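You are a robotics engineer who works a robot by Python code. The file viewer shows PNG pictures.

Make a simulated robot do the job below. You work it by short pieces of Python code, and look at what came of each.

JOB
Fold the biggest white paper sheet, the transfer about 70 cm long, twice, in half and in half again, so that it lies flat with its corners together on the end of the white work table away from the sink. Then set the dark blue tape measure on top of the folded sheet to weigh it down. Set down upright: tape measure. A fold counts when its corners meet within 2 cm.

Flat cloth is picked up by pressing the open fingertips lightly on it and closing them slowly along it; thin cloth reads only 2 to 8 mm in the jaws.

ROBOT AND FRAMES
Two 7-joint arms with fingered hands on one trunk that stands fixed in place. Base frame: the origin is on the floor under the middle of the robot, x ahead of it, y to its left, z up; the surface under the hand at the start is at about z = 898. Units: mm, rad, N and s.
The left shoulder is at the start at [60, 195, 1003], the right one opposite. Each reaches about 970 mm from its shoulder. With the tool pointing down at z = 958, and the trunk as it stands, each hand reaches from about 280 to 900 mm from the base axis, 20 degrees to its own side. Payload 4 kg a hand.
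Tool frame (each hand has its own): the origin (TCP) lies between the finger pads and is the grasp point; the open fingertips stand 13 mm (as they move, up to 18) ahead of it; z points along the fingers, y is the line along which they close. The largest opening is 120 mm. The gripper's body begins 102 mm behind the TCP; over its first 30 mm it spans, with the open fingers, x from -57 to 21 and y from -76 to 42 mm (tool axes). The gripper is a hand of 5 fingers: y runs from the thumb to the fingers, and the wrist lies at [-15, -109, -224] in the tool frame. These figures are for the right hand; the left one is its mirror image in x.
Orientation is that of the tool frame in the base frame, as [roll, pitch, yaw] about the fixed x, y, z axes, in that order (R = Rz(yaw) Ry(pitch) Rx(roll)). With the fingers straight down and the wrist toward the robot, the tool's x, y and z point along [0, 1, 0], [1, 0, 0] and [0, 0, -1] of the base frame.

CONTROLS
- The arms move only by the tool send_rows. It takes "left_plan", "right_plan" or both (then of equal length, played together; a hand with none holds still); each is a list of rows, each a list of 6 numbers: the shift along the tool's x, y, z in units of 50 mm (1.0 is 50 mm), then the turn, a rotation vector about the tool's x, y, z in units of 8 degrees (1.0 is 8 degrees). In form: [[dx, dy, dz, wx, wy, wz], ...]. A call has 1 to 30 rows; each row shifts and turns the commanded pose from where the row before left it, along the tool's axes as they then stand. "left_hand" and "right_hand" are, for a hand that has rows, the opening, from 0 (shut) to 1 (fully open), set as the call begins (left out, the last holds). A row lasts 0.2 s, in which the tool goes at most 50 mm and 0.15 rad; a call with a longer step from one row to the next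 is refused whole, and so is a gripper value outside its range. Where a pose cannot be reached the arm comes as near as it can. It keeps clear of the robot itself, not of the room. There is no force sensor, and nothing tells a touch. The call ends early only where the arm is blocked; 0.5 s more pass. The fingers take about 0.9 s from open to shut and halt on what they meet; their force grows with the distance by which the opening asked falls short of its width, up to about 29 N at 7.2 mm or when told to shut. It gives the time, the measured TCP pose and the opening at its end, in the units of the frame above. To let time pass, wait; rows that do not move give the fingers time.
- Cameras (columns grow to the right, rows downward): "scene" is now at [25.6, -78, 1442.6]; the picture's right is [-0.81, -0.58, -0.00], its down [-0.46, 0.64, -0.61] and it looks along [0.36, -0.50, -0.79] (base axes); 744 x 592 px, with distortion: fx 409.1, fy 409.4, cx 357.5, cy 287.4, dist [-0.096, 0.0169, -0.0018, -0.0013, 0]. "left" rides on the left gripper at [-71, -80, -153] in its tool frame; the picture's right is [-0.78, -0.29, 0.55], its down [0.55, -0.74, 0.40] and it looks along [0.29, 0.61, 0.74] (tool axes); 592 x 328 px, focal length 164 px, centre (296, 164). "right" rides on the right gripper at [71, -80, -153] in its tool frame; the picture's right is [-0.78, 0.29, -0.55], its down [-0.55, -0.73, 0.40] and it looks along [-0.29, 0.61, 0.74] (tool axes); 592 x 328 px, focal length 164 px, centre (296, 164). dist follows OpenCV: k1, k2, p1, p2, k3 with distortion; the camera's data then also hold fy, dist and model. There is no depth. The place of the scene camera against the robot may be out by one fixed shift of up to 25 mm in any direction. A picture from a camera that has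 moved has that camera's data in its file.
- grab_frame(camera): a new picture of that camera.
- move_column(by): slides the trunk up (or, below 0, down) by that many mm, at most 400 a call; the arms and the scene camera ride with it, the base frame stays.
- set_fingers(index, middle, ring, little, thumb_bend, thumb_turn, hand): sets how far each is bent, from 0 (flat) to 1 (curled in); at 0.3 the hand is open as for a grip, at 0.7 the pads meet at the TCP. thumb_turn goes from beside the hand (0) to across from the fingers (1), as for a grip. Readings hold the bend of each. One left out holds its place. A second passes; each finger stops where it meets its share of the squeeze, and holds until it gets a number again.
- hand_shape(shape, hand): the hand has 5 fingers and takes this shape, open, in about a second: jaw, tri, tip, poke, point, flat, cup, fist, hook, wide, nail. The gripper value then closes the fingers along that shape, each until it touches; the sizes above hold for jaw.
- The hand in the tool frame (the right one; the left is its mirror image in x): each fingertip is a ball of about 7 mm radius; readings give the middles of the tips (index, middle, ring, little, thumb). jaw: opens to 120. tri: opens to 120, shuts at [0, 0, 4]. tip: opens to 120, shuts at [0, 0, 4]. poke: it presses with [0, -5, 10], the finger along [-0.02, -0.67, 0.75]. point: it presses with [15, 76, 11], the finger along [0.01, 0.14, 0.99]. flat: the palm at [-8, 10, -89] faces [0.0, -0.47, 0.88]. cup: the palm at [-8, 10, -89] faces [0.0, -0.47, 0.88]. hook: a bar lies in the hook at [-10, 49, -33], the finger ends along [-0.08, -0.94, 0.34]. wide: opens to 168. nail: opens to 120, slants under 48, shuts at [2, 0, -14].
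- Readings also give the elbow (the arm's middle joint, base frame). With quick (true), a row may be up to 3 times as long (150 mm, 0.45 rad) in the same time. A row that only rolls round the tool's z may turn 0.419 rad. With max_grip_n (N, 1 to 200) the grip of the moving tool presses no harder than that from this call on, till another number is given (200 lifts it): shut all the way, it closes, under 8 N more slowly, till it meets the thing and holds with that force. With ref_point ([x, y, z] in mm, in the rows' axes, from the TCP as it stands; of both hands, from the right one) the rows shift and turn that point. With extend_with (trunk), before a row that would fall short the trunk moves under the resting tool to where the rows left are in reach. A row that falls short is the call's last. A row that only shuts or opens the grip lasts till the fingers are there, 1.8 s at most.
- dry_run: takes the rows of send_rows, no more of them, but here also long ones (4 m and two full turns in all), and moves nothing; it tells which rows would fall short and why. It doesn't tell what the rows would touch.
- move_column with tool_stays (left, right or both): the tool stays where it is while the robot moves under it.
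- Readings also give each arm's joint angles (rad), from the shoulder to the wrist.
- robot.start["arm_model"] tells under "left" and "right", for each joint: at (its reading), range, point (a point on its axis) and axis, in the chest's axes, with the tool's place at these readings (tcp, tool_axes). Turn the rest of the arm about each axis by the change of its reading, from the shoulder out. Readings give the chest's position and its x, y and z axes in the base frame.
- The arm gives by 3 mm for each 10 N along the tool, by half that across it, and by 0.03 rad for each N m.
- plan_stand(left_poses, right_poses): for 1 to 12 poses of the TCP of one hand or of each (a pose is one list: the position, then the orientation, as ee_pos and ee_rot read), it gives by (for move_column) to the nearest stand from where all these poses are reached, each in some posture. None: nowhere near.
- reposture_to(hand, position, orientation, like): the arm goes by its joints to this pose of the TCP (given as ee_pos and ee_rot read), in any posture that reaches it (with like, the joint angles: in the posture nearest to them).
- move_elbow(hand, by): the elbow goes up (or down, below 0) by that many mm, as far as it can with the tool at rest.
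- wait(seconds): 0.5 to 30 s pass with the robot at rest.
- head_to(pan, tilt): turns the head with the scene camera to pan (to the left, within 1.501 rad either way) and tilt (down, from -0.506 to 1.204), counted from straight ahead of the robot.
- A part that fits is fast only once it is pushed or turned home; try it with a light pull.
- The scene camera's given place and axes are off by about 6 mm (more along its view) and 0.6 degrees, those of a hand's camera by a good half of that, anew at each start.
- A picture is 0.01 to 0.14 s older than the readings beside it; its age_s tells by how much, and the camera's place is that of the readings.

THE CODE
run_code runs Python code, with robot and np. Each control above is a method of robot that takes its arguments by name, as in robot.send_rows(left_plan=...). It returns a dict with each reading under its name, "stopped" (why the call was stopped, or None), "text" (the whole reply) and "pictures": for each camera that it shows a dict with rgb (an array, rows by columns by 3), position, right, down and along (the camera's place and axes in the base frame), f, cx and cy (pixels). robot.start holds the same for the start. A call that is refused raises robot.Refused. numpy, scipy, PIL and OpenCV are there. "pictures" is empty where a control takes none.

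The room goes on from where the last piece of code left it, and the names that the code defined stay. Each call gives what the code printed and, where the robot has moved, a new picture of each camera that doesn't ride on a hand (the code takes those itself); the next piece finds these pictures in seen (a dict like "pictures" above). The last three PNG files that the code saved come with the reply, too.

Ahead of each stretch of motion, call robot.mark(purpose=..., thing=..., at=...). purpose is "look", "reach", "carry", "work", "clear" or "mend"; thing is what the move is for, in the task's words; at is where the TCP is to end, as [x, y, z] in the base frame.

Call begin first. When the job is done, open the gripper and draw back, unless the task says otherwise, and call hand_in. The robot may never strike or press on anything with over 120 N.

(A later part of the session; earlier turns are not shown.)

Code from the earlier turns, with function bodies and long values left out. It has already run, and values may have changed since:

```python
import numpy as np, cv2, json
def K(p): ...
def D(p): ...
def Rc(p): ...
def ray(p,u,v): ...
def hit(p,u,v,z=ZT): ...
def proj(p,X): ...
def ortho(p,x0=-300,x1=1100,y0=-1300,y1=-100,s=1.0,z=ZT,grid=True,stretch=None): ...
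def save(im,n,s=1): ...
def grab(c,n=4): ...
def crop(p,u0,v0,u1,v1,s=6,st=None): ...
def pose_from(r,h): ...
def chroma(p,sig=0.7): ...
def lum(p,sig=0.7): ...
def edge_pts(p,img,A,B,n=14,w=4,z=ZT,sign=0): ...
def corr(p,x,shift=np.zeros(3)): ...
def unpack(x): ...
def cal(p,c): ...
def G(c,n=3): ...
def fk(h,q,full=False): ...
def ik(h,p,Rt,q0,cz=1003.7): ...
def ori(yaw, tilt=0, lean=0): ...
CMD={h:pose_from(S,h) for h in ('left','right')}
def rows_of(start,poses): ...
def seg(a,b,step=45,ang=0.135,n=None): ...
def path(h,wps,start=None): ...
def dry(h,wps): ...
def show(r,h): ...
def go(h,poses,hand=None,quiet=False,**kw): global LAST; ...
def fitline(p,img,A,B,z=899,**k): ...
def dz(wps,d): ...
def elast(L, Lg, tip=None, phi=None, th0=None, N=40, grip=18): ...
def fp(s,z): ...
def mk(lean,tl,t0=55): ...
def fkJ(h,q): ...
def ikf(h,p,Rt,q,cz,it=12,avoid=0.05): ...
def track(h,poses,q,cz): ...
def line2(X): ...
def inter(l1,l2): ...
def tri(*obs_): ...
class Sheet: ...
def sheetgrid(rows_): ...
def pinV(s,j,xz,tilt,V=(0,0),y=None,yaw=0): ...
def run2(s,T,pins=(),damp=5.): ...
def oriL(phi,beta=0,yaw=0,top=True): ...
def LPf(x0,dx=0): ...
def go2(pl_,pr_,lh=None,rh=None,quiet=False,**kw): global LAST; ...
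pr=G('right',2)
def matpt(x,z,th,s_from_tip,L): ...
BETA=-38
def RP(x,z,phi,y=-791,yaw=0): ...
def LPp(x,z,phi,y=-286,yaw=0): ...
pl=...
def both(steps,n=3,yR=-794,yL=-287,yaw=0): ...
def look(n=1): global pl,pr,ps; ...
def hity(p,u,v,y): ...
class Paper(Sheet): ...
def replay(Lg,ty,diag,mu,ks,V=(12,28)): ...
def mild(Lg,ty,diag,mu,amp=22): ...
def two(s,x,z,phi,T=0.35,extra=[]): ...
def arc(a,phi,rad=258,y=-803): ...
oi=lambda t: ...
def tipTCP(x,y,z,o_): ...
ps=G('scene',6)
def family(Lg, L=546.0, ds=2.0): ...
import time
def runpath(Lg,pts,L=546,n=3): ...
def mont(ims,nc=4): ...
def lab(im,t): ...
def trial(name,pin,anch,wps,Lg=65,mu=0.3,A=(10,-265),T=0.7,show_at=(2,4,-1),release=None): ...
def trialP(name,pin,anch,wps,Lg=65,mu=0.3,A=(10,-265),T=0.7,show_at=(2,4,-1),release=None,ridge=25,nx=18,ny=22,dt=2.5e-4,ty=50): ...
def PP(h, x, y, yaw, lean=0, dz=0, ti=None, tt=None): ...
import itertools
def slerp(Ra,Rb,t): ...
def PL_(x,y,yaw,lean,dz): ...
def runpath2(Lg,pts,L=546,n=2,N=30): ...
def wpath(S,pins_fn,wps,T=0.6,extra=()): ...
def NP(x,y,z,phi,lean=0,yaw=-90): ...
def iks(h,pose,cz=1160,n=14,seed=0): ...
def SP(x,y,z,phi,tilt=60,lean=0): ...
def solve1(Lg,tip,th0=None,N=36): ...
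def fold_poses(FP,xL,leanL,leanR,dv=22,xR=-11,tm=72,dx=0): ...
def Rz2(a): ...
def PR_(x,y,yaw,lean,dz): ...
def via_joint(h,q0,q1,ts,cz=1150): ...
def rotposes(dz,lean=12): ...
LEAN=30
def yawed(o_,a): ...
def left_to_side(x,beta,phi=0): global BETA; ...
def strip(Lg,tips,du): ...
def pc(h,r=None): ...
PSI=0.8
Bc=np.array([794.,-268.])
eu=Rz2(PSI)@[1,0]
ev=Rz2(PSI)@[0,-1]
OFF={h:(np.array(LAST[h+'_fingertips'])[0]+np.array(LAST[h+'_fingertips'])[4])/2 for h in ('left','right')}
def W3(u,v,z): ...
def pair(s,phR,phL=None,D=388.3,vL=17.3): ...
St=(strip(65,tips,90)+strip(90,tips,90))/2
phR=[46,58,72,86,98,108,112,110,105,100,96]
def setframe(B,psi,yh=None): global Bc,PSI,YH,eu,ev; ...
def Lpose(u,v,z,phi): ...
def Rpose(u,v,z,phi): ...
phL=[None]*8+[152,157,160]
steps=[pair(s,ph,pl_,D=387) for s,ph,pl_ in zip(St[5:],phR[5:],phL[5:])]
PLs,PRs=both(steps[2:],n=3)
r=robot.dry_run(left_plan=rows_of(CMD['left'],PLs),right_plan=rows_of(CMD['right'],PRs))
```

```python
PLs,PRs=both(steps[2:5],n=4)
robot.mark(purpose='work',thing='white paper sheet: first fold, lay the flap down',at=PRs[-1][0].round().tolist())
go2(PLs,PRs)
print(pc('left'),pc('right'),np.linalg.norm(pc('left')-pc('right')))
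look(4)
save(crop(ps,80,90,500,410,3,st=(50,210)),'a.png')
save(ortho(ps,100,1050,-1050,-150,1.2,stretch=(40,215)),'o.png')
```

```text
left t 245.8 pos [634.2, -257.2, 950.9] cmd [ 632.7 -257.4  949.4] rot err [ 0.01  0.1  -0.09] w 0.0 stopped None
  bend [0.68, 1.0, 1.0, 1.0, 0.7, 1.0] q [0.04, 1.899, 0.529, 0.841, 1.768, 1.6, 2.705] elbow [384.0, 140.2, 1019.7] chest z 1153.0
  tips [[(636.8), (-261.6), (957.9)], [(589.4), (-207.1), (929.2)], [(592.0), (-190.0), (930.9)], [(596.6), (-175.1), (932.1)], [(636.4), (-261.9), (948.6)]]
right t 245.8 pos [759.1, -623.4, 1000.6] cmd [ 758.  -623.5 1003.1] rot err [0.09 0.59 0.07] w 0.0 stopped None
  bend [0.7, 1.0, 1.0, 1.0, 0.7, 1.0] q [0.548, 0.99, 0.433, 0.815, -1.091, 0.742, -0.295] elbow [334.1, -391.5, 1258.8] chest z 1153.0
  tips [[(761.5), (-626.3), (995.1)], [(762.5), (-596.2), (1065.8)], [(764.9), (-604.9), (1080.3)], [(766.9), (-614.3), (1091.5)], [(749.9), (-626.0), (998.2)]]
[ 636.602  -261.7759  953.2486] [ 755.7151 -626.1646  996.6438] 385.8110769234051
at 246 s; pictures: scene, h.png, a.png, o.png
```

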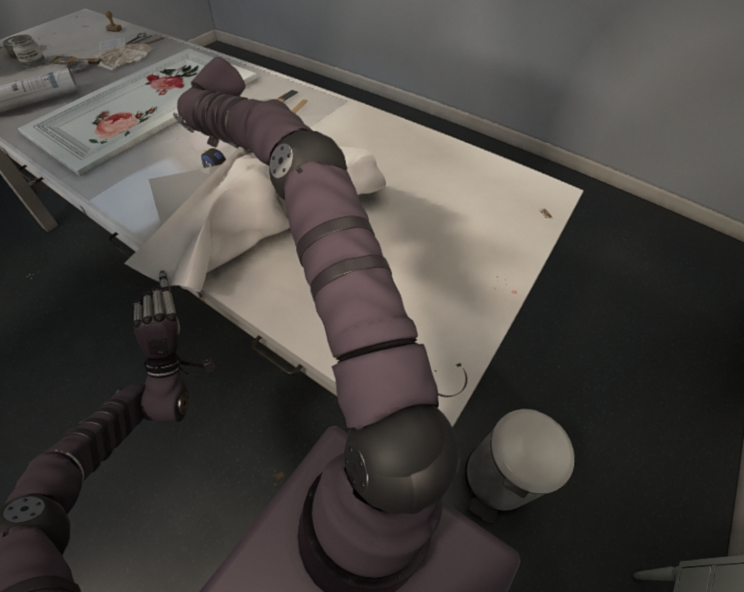

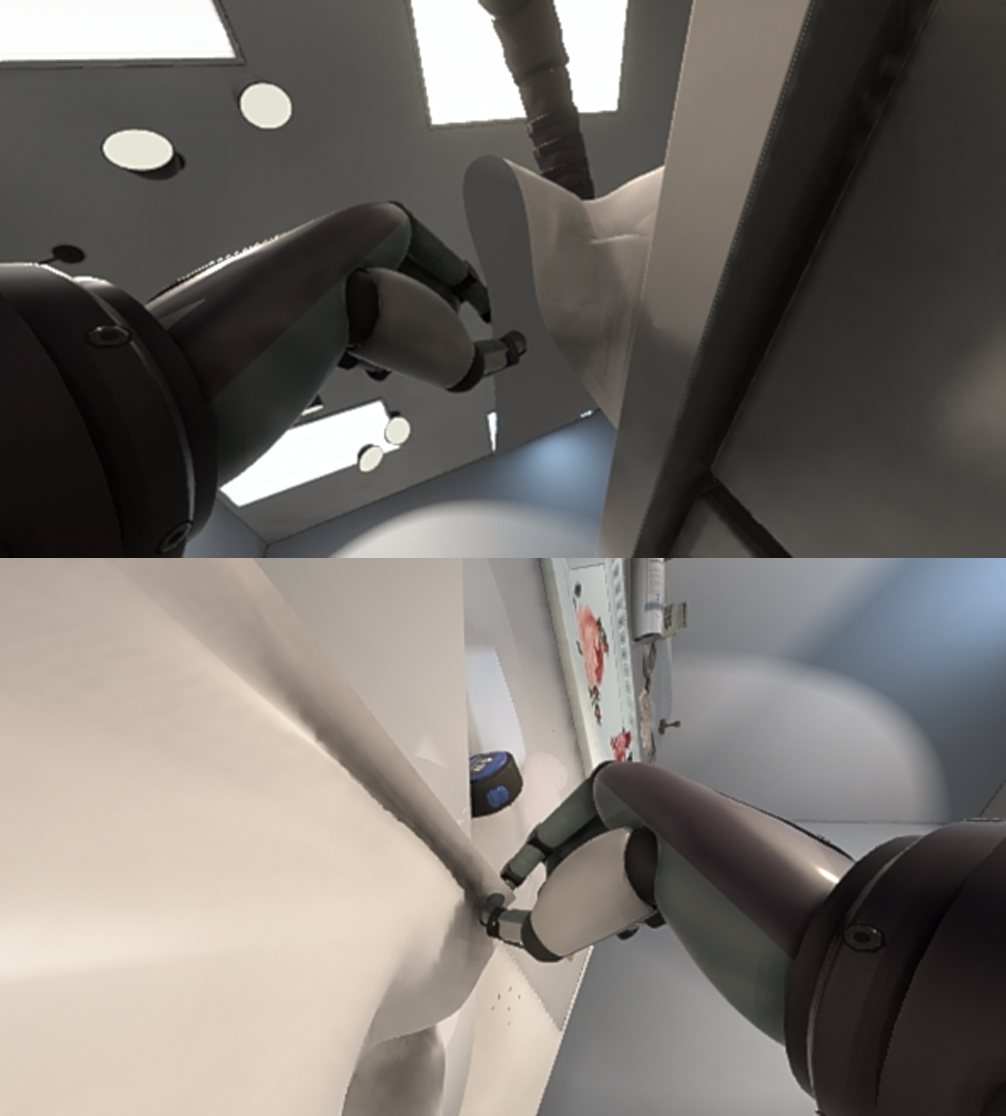

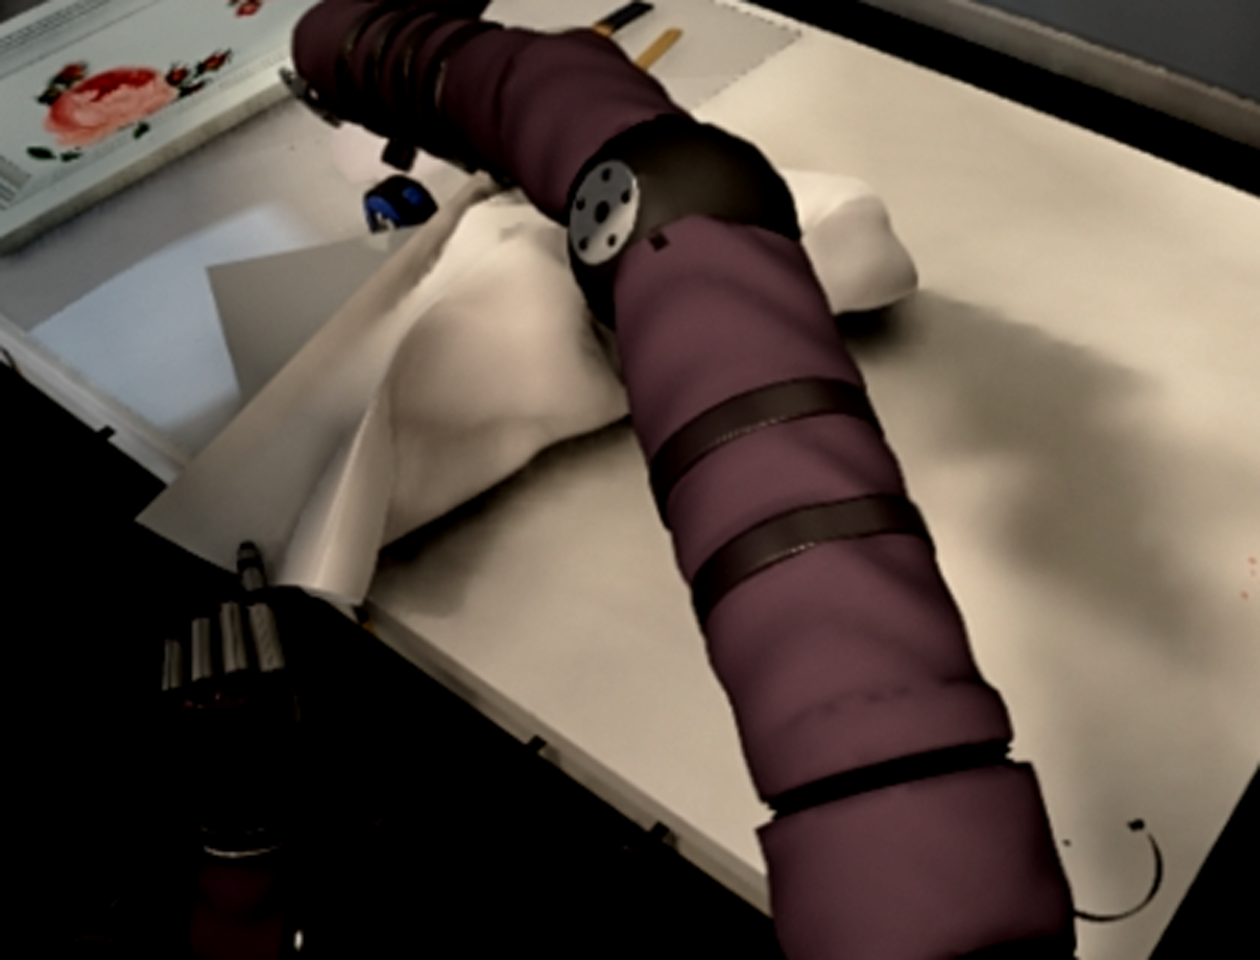

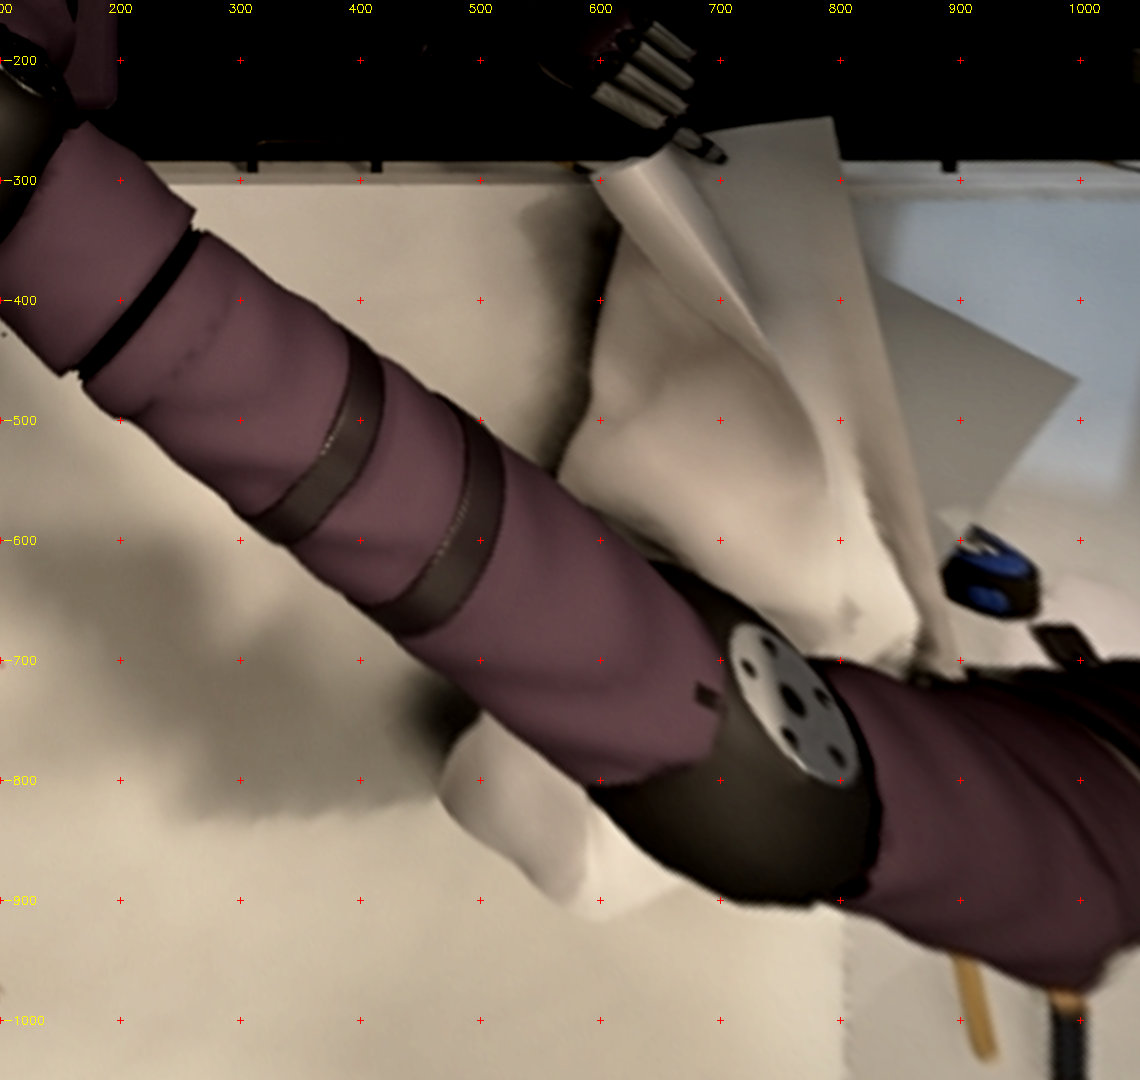

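```python
def LPw(x,y,z,phi,yaw=0): o_=oriL(phi,BETA,yaw); return (np.array([x,y,899+z])-o_@OFF['left'],o_)
def RPw(x,y,z,phi,yaw=0): o_=ori(yaw,90-phi,LEAN); return (np.array([x,y,899+z])-o_@OFF['right'],o_)
def pairw(xR,zR,phR,xL,yL,zL,phL,yaw,D=386.5):
    yR=yL-np.sqrt(D*D-(xR-xL)**2-(zR-zL)**2); return (RPw(xR,yR,zR,phR,yaw),LPw(xL,yL,zL,phL,yaw))
steps=[pairw(690,195,102,575,-268,135,145,6),pairw(575,285,104,485,-278,208,124,4),pairw(450,338,100,405,-286,247,104,2),pairw(370,350,90,366,-290,258,90,0)]
PLs,PRs=both(steps,n=4)
r=robot.dry_run(left_plan=rows_of(CMD['left'],PLs),right_plan=rows_of(CMD['right'],PRs)); print(len(PLs),r['text'].split('\n')[0])
if 'every row' in r['text']:
    robot.mark(purpose='mend',thing='white paper sheet: raise the flap and square the lower half',at=PRs[-1][0].round().tolist())
    go2(PLs,PRs)
    print(pc('left'),pc('right'),np.linalg.norm(pc('left')-pc('right')))
    look(4)
    save(crop(ps,80,50,500,410,3,st=(50,210)),'a.png')
    save(ortho(ps,100,1050,-1050,-150,1.2,stretch=(40,215)),'o.png')
```

```text
16 every row is in reach
left t 249.6 pos [365.8, -286.7, 1154.2] cmd [ 365.3 -286.2 1153.4] rot err [ 0.04 -0.03  0.21] w 0.0 stopped None
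  bend [0.7, 1.0, 1.0, 1.0, 0.7, 1.0] q [-0.227, 1.274, 0.424, 1.464, 1.264, 1.662, 1.831] elbow [393.6, 131.8, 1252.3] chest z 1151.8
  tips [[(361.9), (-291.4), (1156.9)], [(370.7), (-231.4), (1110.7)], [(371.0), (-214.7), (1115.6)], [(372.3), (-200.5), (1122.1)], [(370.4), (-290.7), (1158.4)]]
right t 249.6 pos [375.6, -662.0, 1255.4] cmd [ 374.  -663.  1253.9] rot err [-0.04  0.09 -0.01] w 0.0 stopped None
  bend [0.7, 1.0, 1.0, 1.0, 0.7, 1.0] q [1.019, -0.222, 0.284, 1.735, -0.024, 0.588, -1.004] elbow [45.8, -274.9, 1498.4] chest z 1151.8
  tips [[(378.6), (-665.3), (1250.4)], [(370.8), (-634.9), (1320.6)], [(369.5), (-643.7), (1335.1)], [(368.4), (-653.1), (1346.4)], [(366.7), (-663.5), (1251.4)]]
[ 366.1561 -291.0497 1157.6276] [ 372.6535 -664.371  1250.878 ] 384.8462994729477
at 250 s; pictures: scene, h.png, a.png, o.png
```

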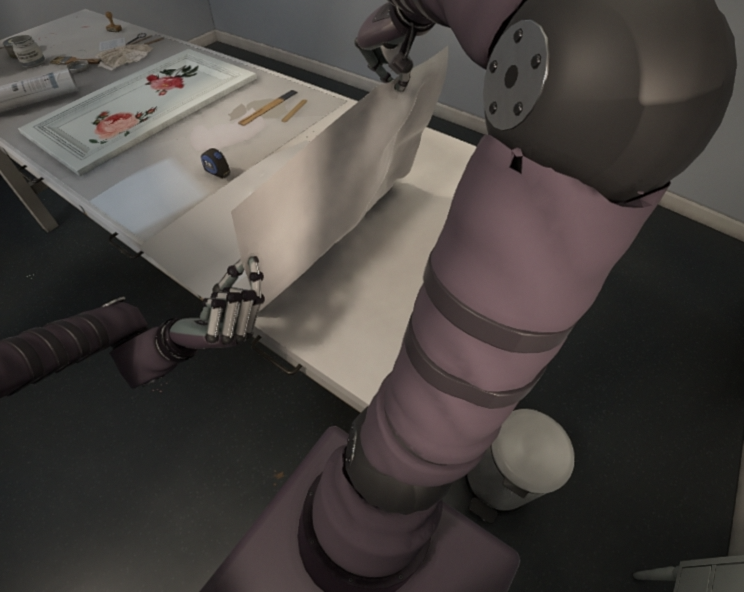

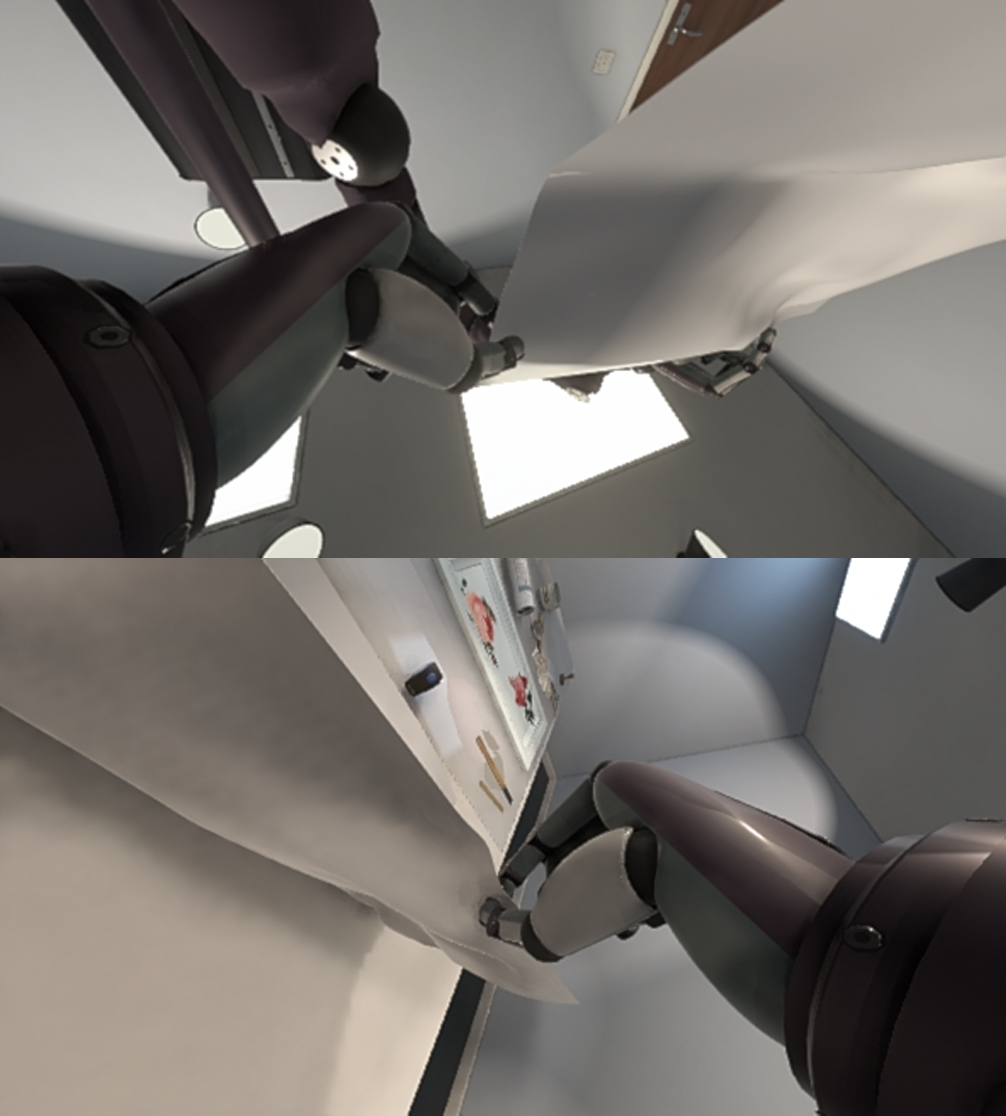

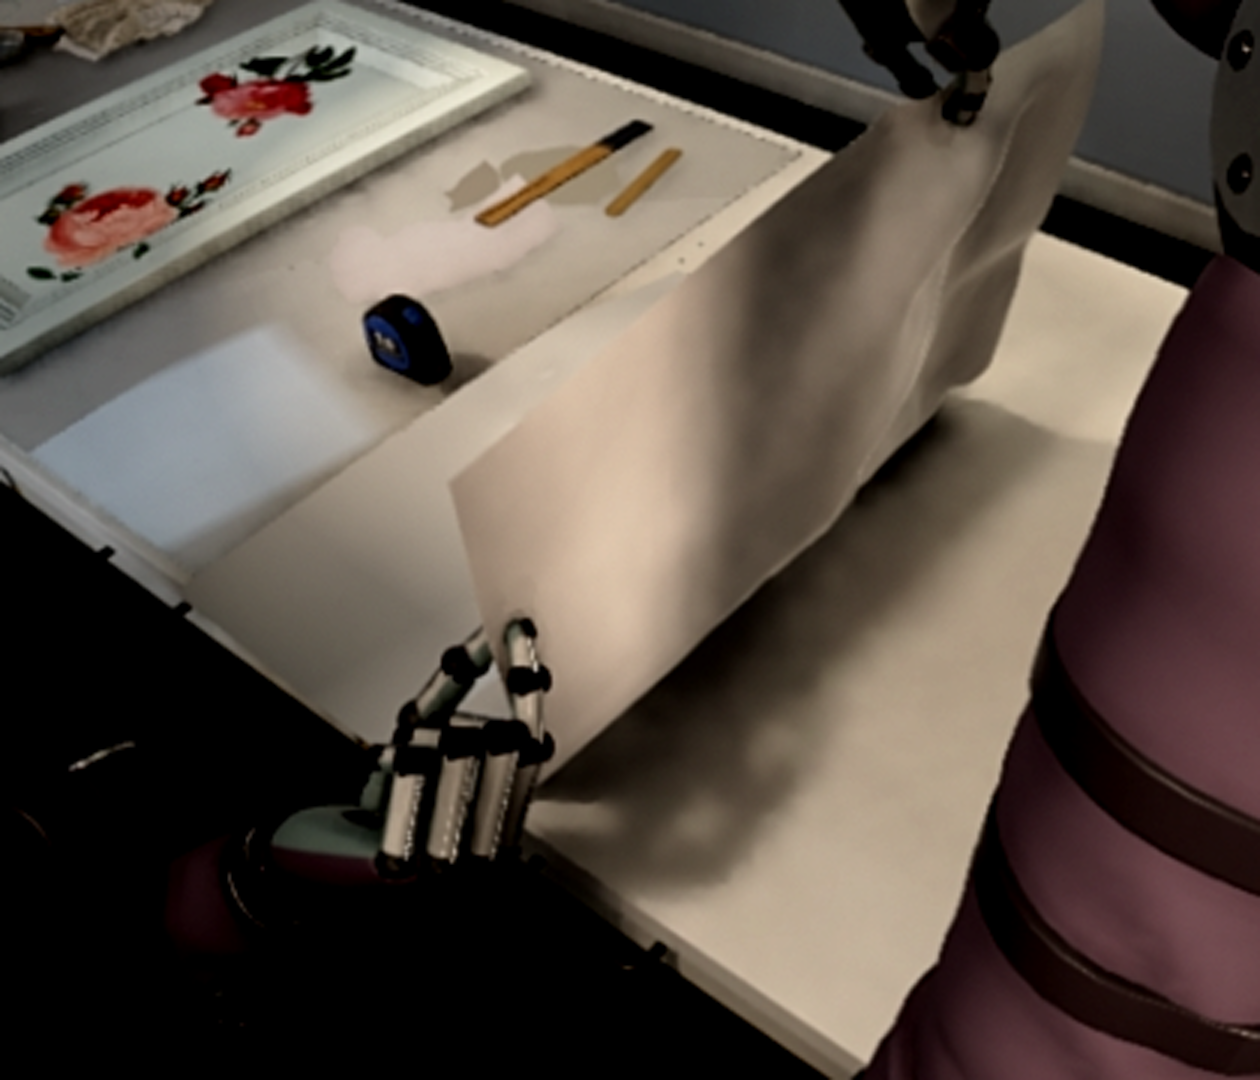

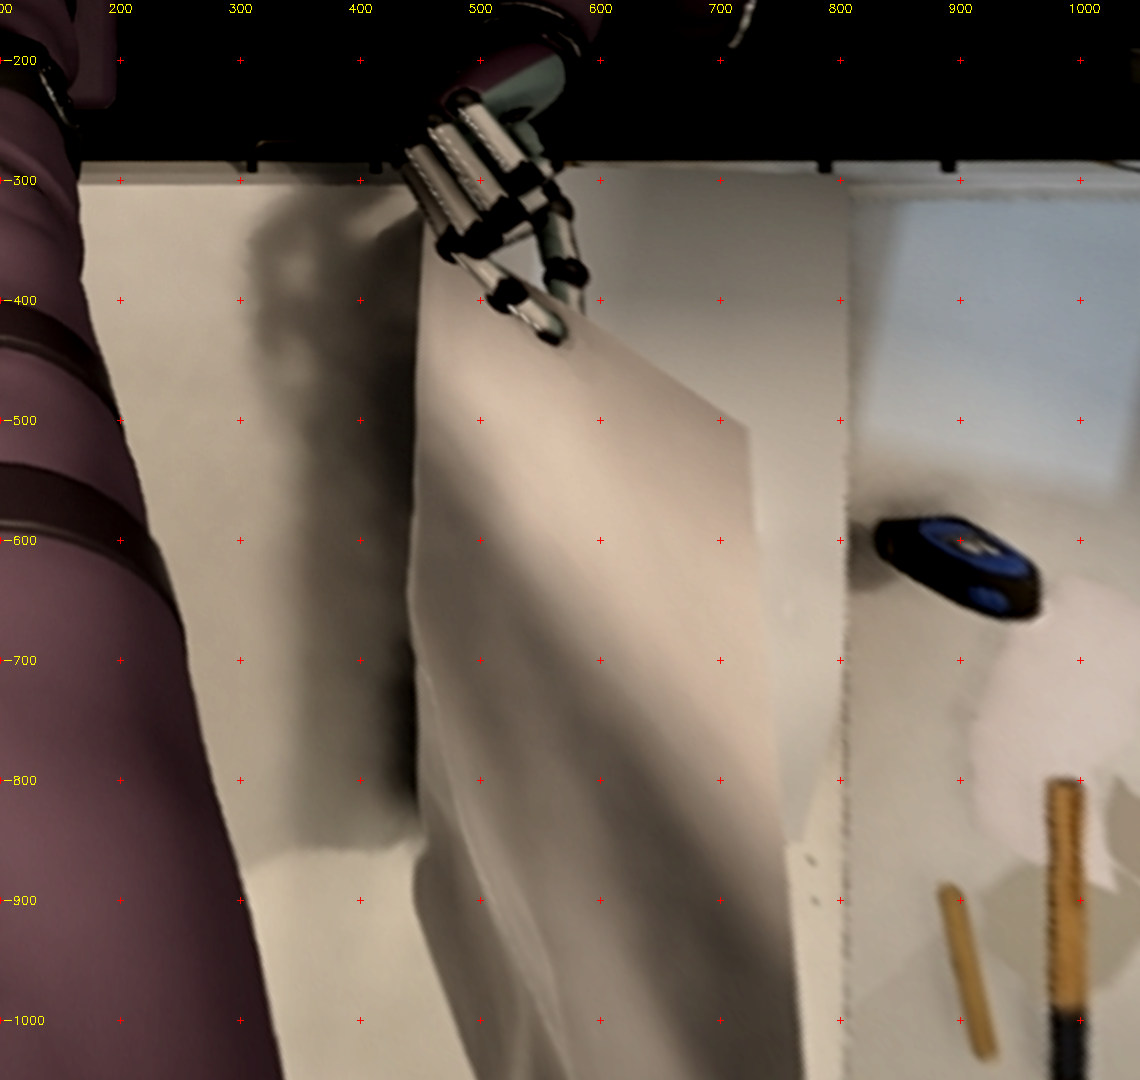

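```python
save(crop(pl,250,0,592,250,4,st=(50,200)),'c.png')
pts=np.array([(497,335),(510,280),(522,245),(535,208),(550,175),(585,148),(620,122),(660,88),(700,58),(745,27),(790,0)])/1.7-0.2
for y in (-275,-282):
    X=np.array([hity(pl,u,v,y) for u,v in pts]); s=np.r_[0,np.cumsum(np.linalg.norm(np.diff(X,axis=0),axis=1))]
    print(y); print(np.c_[X[:,0],X[:,2]-899,s+111].round().T)
print(pl['position'])
save(crop(ps,120,130,360,360,5,st=(90,200)),'a.png')
```

```text
-275
[[369. 367. 368. 370. 373. 386. 394. 400. 405. 409. 413.]
 [239. 193. 169. 150. 135. 121. 112. 104.  99.  95.  92.]
 [111. 157. 181. 201. 215. 234. 246. 256. 264. 270. 274.]]
-282
[[357. 354. 356. 358. 362. 376. 386. 393. 399. 404. 408.]
 [261. 207. 180. 158. 141. 125. 115. 106. 100.  95.  91.]
 [111. 164. 192. 214. 231. 253. 267. 278. 287. 294. 299.]]
[ 447.2192 -228.9573  994.7984]
at 250 s; pictures: c.png, a.png
```

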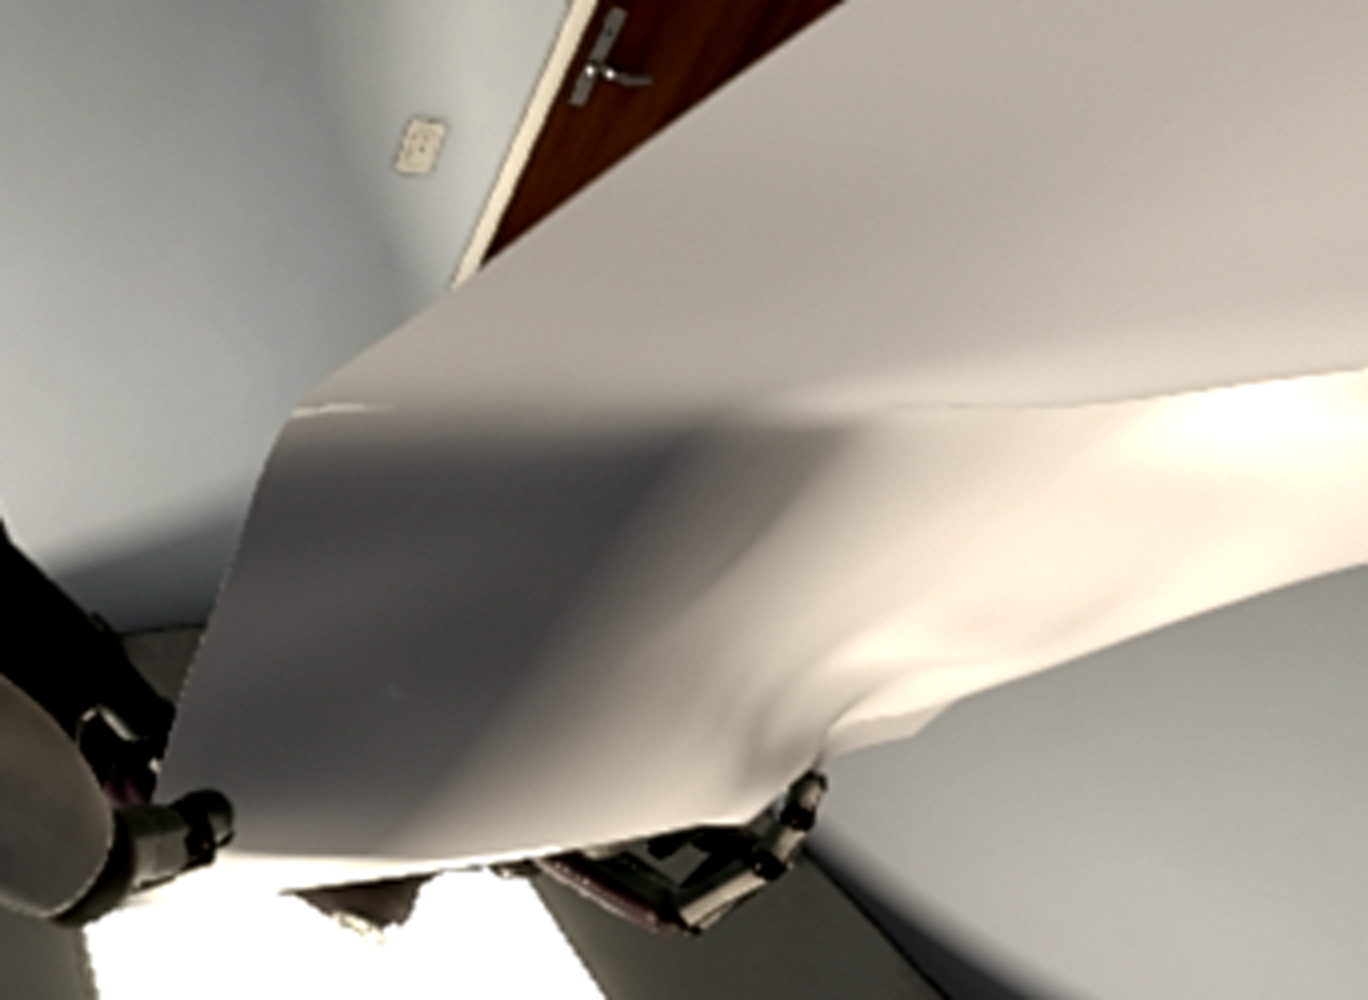

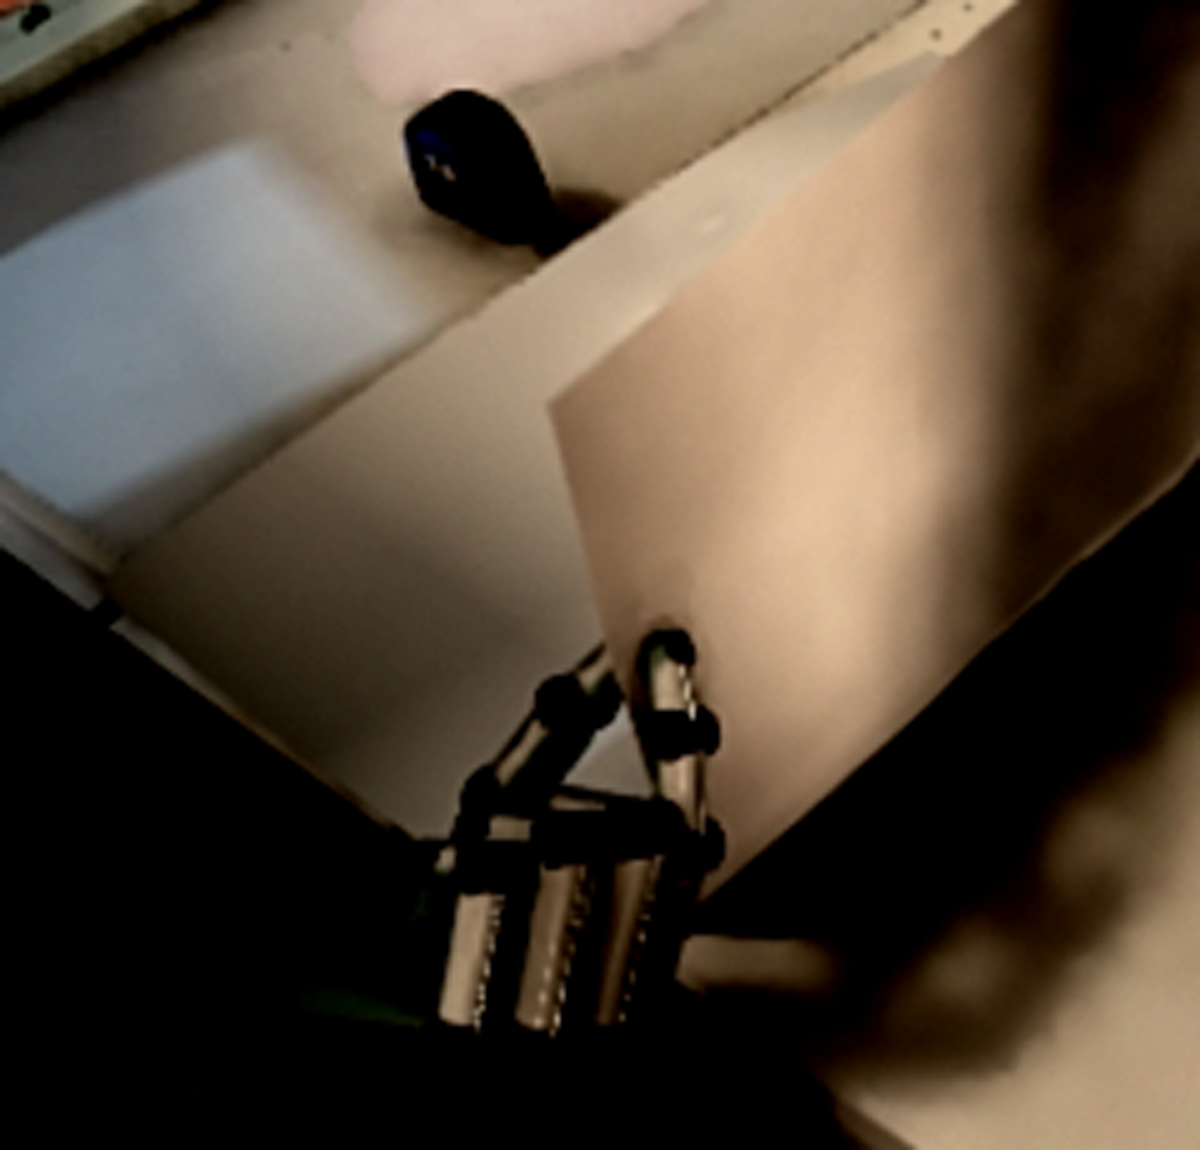

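```python
class Strip:
    # many strips at once; x,z arrays (m,n); node 0 = flap edge
    def __init__(s,Lg,ry,mu,n=25,L=701.,x0=93.,stop=None):
        s.Lg,s.ry,s.mu=[np.array(a,float)[:,None] for a in (Lg,ry,mu)]; m=len(s.Lg); s.h=L/(n-1); s.n=n
        s.p=np.tile((x0+np.arange(n)*s.h).astype(complex),(m,1)); s.v=0*s.p; s.t0=np.zeros((m,n-2)); s.tp=s.t0.copy(); s.dt=2e-4; s.stop=stop
    def run(s,T,pins,damp=8.):
        dt=s.dt; N=int(T/dt); k=0.4/dt**2; kb=9810*s.Lg**3/s.h**2; ty=s.h/s.ry
        ids=[a for a,b in pins]; pv=(np.array([b for a,b in pins])-s.p[:,ids])/T; p,v=s.p,s.v
        for it in range(N):
            d=np.diff(p+0.2*dt*v,axis=1); l=abs(d); e=d/l; F=k*(l-s.h)*e
            th=np.angle(e[:,1:]/e[:,:-1]); s.t0=np.clip(s.t0,th-ty,th+ty); M=kb*(th-s.t0+2*(th-s.tp)); s.tp=th
            Mm=np.pad(M,((0,0),(1,1))); F=F+(Mm[:,:-1]-Mm[:,1:])*1j*e/l
            f=np.zeros_like(p); f[:,:-1]+=F; f[:,1:]-=F; v+=dt*(f-9810j); v*=1-damp*dt
            jn=(-v.imag-np.maximum(p.imag,-0.01)/dt).clip(0); vx=v.real; vx=vx*np.maximum(0,1-s.mu*jn/(abs(vx)+1e-9))
            if s.stop is not None: vx[:,-1]=np.minimum(vx[:,-1],(s.stop-p.real[:,-1]).clip(0)/dt)
            v[:]=vx+1j*(v.imag+jn); v[:,ids]=pv; p+=dt*v
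def drawS(S,hist,lab_):
    ims=[]
    for k in range(len(S.Lg)):
        im=np.full((200,480,3),255,np.uint8)
        for j,p in enumerate(hist):
            c=(int(255*j/len(hist)),0,int(255-255*j/len(hist))); cv2.polylines(im,[np.int32(np.c_[(p[k].real-80)*0.5,190-p[k].imag*0.5])],False,c,1,cv2.LINE_AA)
        cv2.putText(im,'Lg%d ry%d mu%.2f '%(S.Lg[k,0],S.ry[k,0],S.mu[k,0])+lab_,(3,12),0,0.4,(0,0,0),1); ims.append(im)
    return ims
G_=list(itertools.product((65,85),(25,45,90),(0.12,0.2,0.35))); Lg_,ry_,mu_=zip(*G_)
t=time.time(); S=Strip(Lg_,ry_,mu_,n=26); i=4; print(S.h*i)
hist=[]; log=[]
for w in [(208,34),(236,84),(278,131),(328,163),(380,176),(437,169),(506,142),(574,99),(636,53)]:
    S.run(0.6,[(i,w[0]+1j*w[1])]); hist.append(S.p.copy()); log.append(S.p[:,-1].real.copy())
for w in [(575,135),(485,208),(405,247),(366,259)]:
    S.run(0.6,[(i,w[0]+1j*w[1])])
hist.append(S.p.copy()); log.append(S.p[:,-1].real.copy())
for k,g in enumerate(G_): print(g,np.array(log)[3:,k].round().astype(int).tolist(),'kinks',[(int(S.h*(j+1)),int(np.degrees(a))) for j,a in enumerate(S.t0[k]) if abs(a)>0.08])
print(time.time()-t); save(mont(drawS(S,hist[3:],''),3),'a.png')
```

```text
112.16
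(65, 25, 0.12) [808, 825, 853, 883, 888, 888, 772] kinks []
(65, 25, 0.2) [797, 797, 797, 797, 797, 797, 786] kinks []
(65, 25, 0.35) [794, 794, 794, 794, 794, 794, 794] kinks [(56, 10)]
(65, 45, 0.12) [802, 811, 831, 836, 850, 901, 780] kinks [(112, -105), (280, 112)]
(65, 45, 0.2) [797, 797, 797, 797, 798, 816, 784] kinks [(112, -106), (280, 46), (308, 51), (336, 66)]
(65, 45, 0.35) [794, 794, 794, 794, 794, 795, 795] kinks [(112, -113), (280, 45), (308, 51), (336, 64)]
(65, 90, 0.12) [795, 795, 795, 816, 860, 900, 787] kinks [(112, -160), (252, 14), (280, 55)]
(65, 90, 0.2) [792, 792, 792, 792, 808, 851, 787] kinks [(112, 162), (196, -18), (252, 12), (280, 31), (308, 49)]
(65, 90, 0.35) [793, 793, 793, 793, 793, 793, 794] kinks [(112, 162), (224, -13), (252, -5), (280, 17), (308, 32), (336, 54)]
(85, 25, 0.12) [830, 856, 890, 907, 907, 907, 820] kinks []
(85, 25, 0.2) [815, 816, 816, 816, 816, 816, 814] kinks []
(85, 25, 0.35) [800, 800, 800, 800, 800, 800, 800] kinks []
(85, 45, 0.12) [830, 856, 890, 907, 907, 907, 812] kinks [(252, 16), (280, 25)]
(85, 45, 0.2) [815, 816, 816, 816, 816, 816, 809] kinks [(308, 27)]
(85, 45, 0.35) [800, 800, 800, 800, 800, 800, 800] kinks [(308, 9), (336, 29)]
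(85, 90, 0.12) [826, 853, 888, 909, 909, 922, 772] kinks [(112, 162), (224, 43), (252, 19), (280, 61)]
(85, 90, 0.2) [806, 807, 807, 809, 852, 897, 791] kinks [(112, -136), (252, 7), (280, 79)]
(85, 90, 0.35) [798, 798, 798, 798, 800, 813, 787] kinks [(112, -149), (168, -8), (252, 18), (280, 34), (308, 21), (336, 68)]
8.573732376098633
at 250 s; pictures: a.png
```

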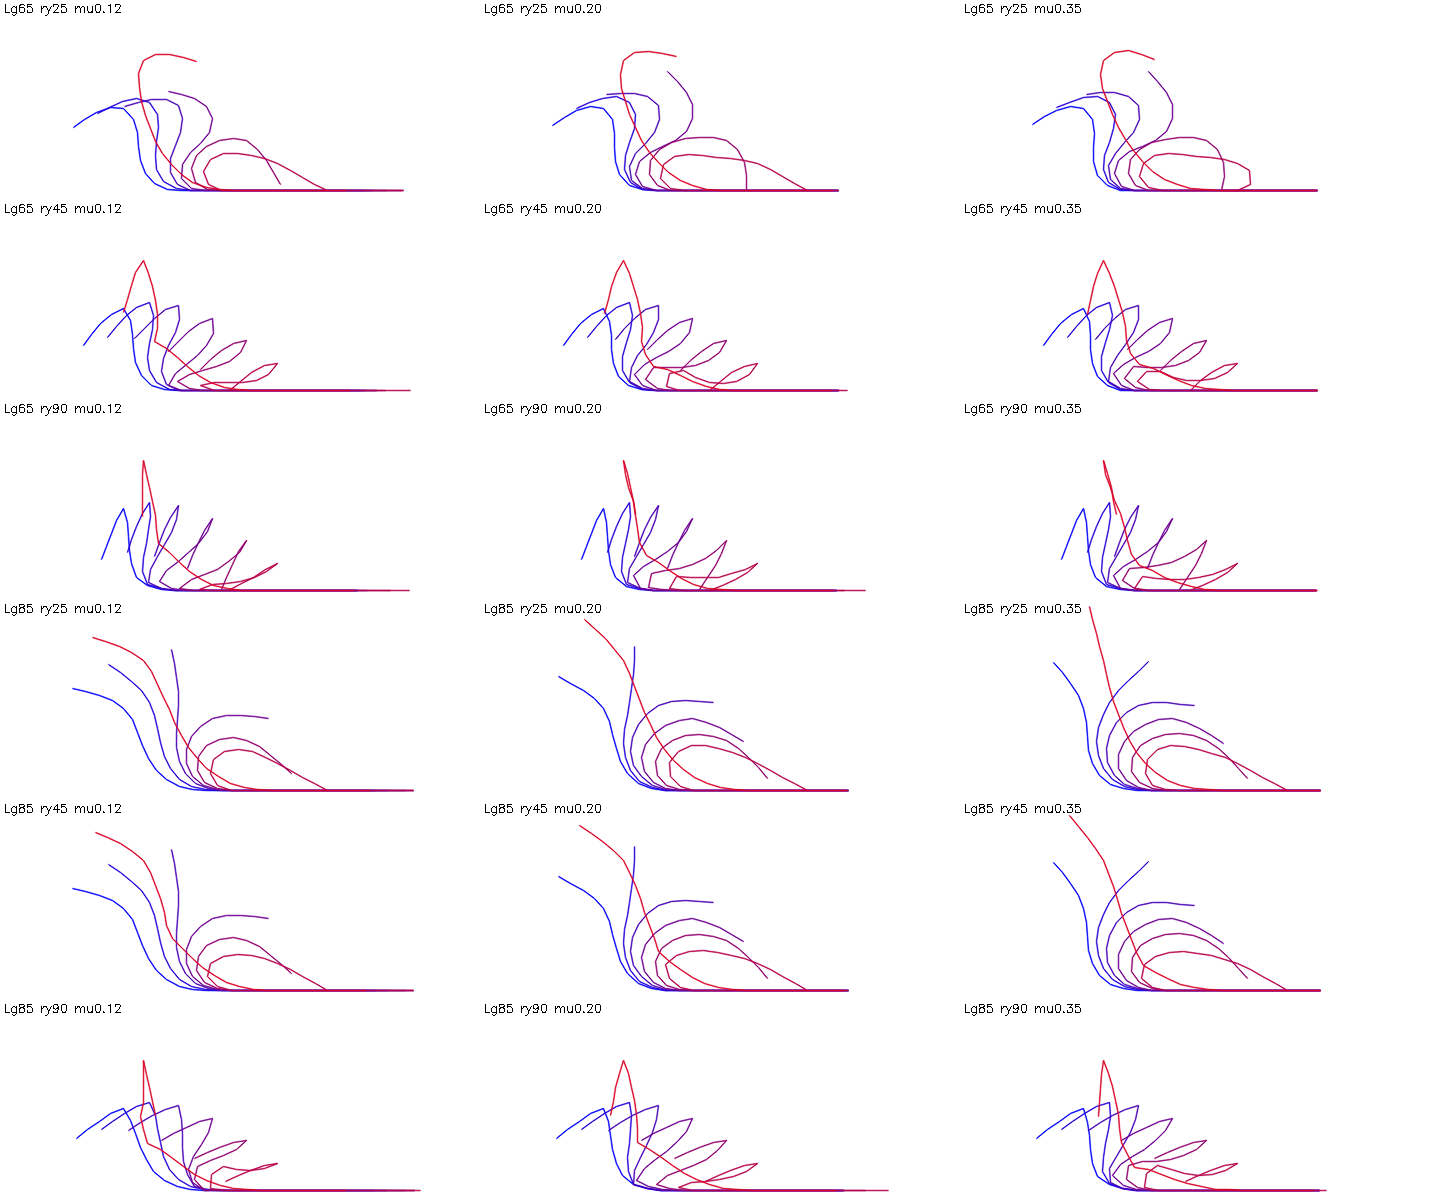

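```python
G_=list(itertools.product((65,85),(60,110),(0.13,0.22))); Lg_,ry_,mu_=zip(*G_)
def start_state(stop=None):
    S=Strip(Lg_,ry_,mu_,n=26,stop=stop); ang=np.zeros(25); ang[:8]=-np.pi/2; ang[8:14]=np.radians([-45,-45,-42,-35,-25,-12]); 
    p=np.r_[0,np.cumsum(S.h*np.exp(1j*ang))]; p=p-p[4]+366+259j; p.imag=np.maximum(p.imag,0); S.p[:]=p; S.tp[:]=np.angle(np.exp(1j*np.diff(ang))); S.t0[:,7]=np.radians(45)
    S.run(0.6,[(4,366+259j),(1,366+343j)]); return S
def arcpath(xc,rad,angs,zc=0):
    return [((xc-r*np.cos(np.radians(a)))+1j*(zc+r*np.sin(np.radians(a))),a) for a,r in zip(angs,rad)]
angs=[100,112,125,138,150,162,172]
ims=[]
for name,wp in dict(r259=arcpath(400,[259]*7,angs),shrink=arcpath(400,[259,258,255,250,246,242,239],angs),x440=arcpath(440,[250,250,248,245,242,240,239],angs),
                    high=arcpath(400,[290,290,280,265,250,242,239],angs),steep=[(430+265j,105),(480+235j,118),(520+190j,132),(555+140j,146),(585+90j,158),(605+50j,168),(615+25j,175)]).items():
    S=start_state(); hist=[S.p.copy()]; log=[S.p[:,-1].real.copy()]
    for w,a in wp:
        S.run(0.5,[(4,w),(1,w+84*np.exp(1j*np.radians(180-a)))]); hist.append(S.p.copy()); log.append(S.p[:,-1].real.copy())
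    print(name,'final flap edge',round(wp[-1][0].real+111))
    for k,g in enumerate(G_): print('  ',g,np.array(log)[:,k].round().astype(int).tolist(),'gap',int(S.p[k,-1].real-S.p[k,0].real),[(int(S.h*(j+1)),int(np.degrees(a))) for j,a in enumerate(S.t0[k]) if abs(a)>0.15 and j>3])
    d=drawS(S,hist,name); ims+=[d[2],d[3],d[6]]
save(mont(ims,3),'a.png')
```

```text
r259 final flap edge 767
   (65, 60, 0.13) [777, 777, 777, 779, 779, 779, 779, 779] gap 11 [(224, 45), (336, 74), (364, 47)]
   (65, 60, 0.22) [789, 789, 789, 789, 789, 789, 789, 789] gap 21 [(224, 45), (336, 96), (364, 28)]
   (65, 110, 0.13) [777, 777, 777, 777, 777, 777, 777, 777] gap 9 [(252, -15), (336, 86), (364, 97)]
   (65, 110, 0.22) [789, 789, 789, 789, 789, 789, 789, 789] gap 20 [(224, 28), (252, -30), (336, 112), (364, 59)]
   (85, 60, 0.13) [781, 781, 799, 837, 884, 934, 968, 969] gap 201 [(224, 45), (252, 41), (280, 23)]
   (85, 60, 0.22) [791, 791, 791, 791, 791, 791, 791, 791] gap 24 [(224, 45), (336, 54), (364, 33)]
   (85, 110, 0.13) [781, 781, 786, 791, 791, 791, 791, 789] gap 21 [(224, 45), (336, 74), (364, 61)]
   (85, 110, 0.22) [791, 791, 791, 791, 791, 791, 791, 791] gap 23 [(224, 45), (336, 72), (364, 61)]
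shrink final flap edge 748
   (65, 60, 0.13) [777, 777, 778, 779, 779, 779, 779, 777] gap 28 [(224, 45), (336, 102), (364, 33)]
   (65, 60, 0.22) [789, 789, 789, 789, 789, 789, 789, 789] gap 40 [(224, 45), (336, 100), (364, 17)]
   (65, 110, 0.13) [777, 777, 777, 777, 777, 776, 776, 774] gap 26 [(224, 22), (252, -25), (336, 123), (364, 57)]
   (65, 110, 0.22) [789, 789, 789, 789, 789, 789, 789, 783] gap 34 [(196, -18), (224, 14), (252, -13), (336, 147), (364, 31)]
   (85, 60, 0.13) [781, 781, 799, 837, 885, 934, 966, 967] gap 219 [(224, 45), (252, 52), (280, 9)]
   (85, 60, 0.22) [791, 791, 791, 791, 792, 792, 792, 792] gap 44 [(224, 45), (336, 96)]
   (85, 110, 0.13) [781, 781, 786, 790, 790, 790, 789, 771] gap 23 [(224, 45), (336, 83), (364, 55)]
   (85, 110, 0.22) [791, 791, 791, 791, 791, 791, 791, 791] gap 43 [(224, 45), (336, 65), (364, 55)]
x440 final flap edge 788
   (65, 60, 0.13) [777, 777, 780, 780, 780, 780, 780, 768] gap -19 [(224, 45), (364, 144)]
   (65, 60, 0.22) [789, 789, 789, 789, 789, 789, 789, 789] gap 1 [(224, 45), (336, 54), (364, 69)]
   (65, 110, 0.13) [777, 777, 777, 777, 777, 773, 774, 768] gap -19 [(196, -13), (336, 13), (364, 157)]
   (65, 110, 0.22) [789, 789, 789, 789, 789, 789, 789, 782] gap -5 [(196, -16), (252, -11), (336, 62), (364, 124)]
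   (85, 60, 0.13) [781, 784, 823, 870, 920, 970, 1000, 1001] gap 213 [(224, 45), (252, 55), (280, 11)]
   (85, 60, 0.22) [791, 791, 792, 792, 792, 792, 792, 792] gap 4 [(224, 45), (364, 80)]
   (85, 110, 0.13) [781, 781, 791, 793, 793, 793, 791, 766] gap -21 [(224, 45), (364, 150)]
   (85, 110, 0.22) [791, 791, 791, 791, 791, 791, 791, 791] gap 3 [(224, 45), (364, 113)]
high final flap edge 748
   (65, 60, 0.13) [777, 775, 776, 781, 782, 782, 782, 780] gap 31 [(224, 45), (336, 60), (364, 51)]
   (65, 60, 0.22) [789, 788, 788, 788, 788, 788, 788, 788] gap 40 [(224, 45), (336, 44), (364, 54)]
   (65, 110, 0.13) [777, 776, 776, 776, 776, 776, 776, 776] gap 28 [(224, 10), (336, 131), (364, 43), (392, 14)]
   (65, 110, 0.22) [789, 788, 788, 788, 788, 788, 788, 780] gap 31 [(336, 141), (364, 45), (392, 14)]
   (85, 60, 0.13) [781, 780, 789, 824, 873, 924, 955, 955] gap 207 [(224, 45), (252, 48), (280, 20)]
   (85, 60, 0.22) [791, 791, 791, 791, 792, 792, 792, 792] gap 44 [(224, 45), (336, 57), (364, 30)]
   (85, 110, 0.13) [781, 780, 782, 785, 785, 785, 785, 784] gap 36 [(224, 45), (336, 109), (364, 12), (392, 31)]
   (85, 110, 0.22) [791, 791, 791, 791, 791, 791, 791, 791] gap 43 [(224, 45), (336, 112), (364, 15), (392, 20)]
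steep final flap edge 726
   (65, 60, 0.13) [777, 776, 777, 783, 783, 783, 783, 783] gap 55 [(224, 45), (308, 50), (336, 68)]
   (65, 60, 0.22) [789, 789, 789, 789, 789, 789, 789, 789] gap 62 [(224, 45), (308, 66), (336, 57)]
   (65, 110, 0.13) [777, 777, 777, 777, 777, 777, 777, 777] gap 50 [(224, 15), (308, 108), (336, 32), (364, 44)]
   (65, 110, 0.22) [789, 789, 789, 789, 789, 789, 789, 789] gap 62 [(224, 22), (308, 120), (336, 22), (364, 33)]
   (85, 60, 0.13) [781, 781, 795, 828, 872, 913, 917, 925] gap 198 [(224, 45), (252, 53), (280, 19)]
   (85, 60, 0.22) [791, 791, 791, 792, 792, 792, 792, 792] gap 65 [(224, 45), (336, 75)]
   (85, 110, 0.13) [781, 781, 786, 789, 789, 789, 789, 789] gap 62 [(224, 45), (308, 84), (336, 21), (364, 31)]
   (85, 110, 0.22) [791, 791, 791, 791, 791, 791, 791, 791] gap 64 [(224, 45), (308, 89), (336, 13), (364, 33)]
at 250 s; pictures: a.png
```

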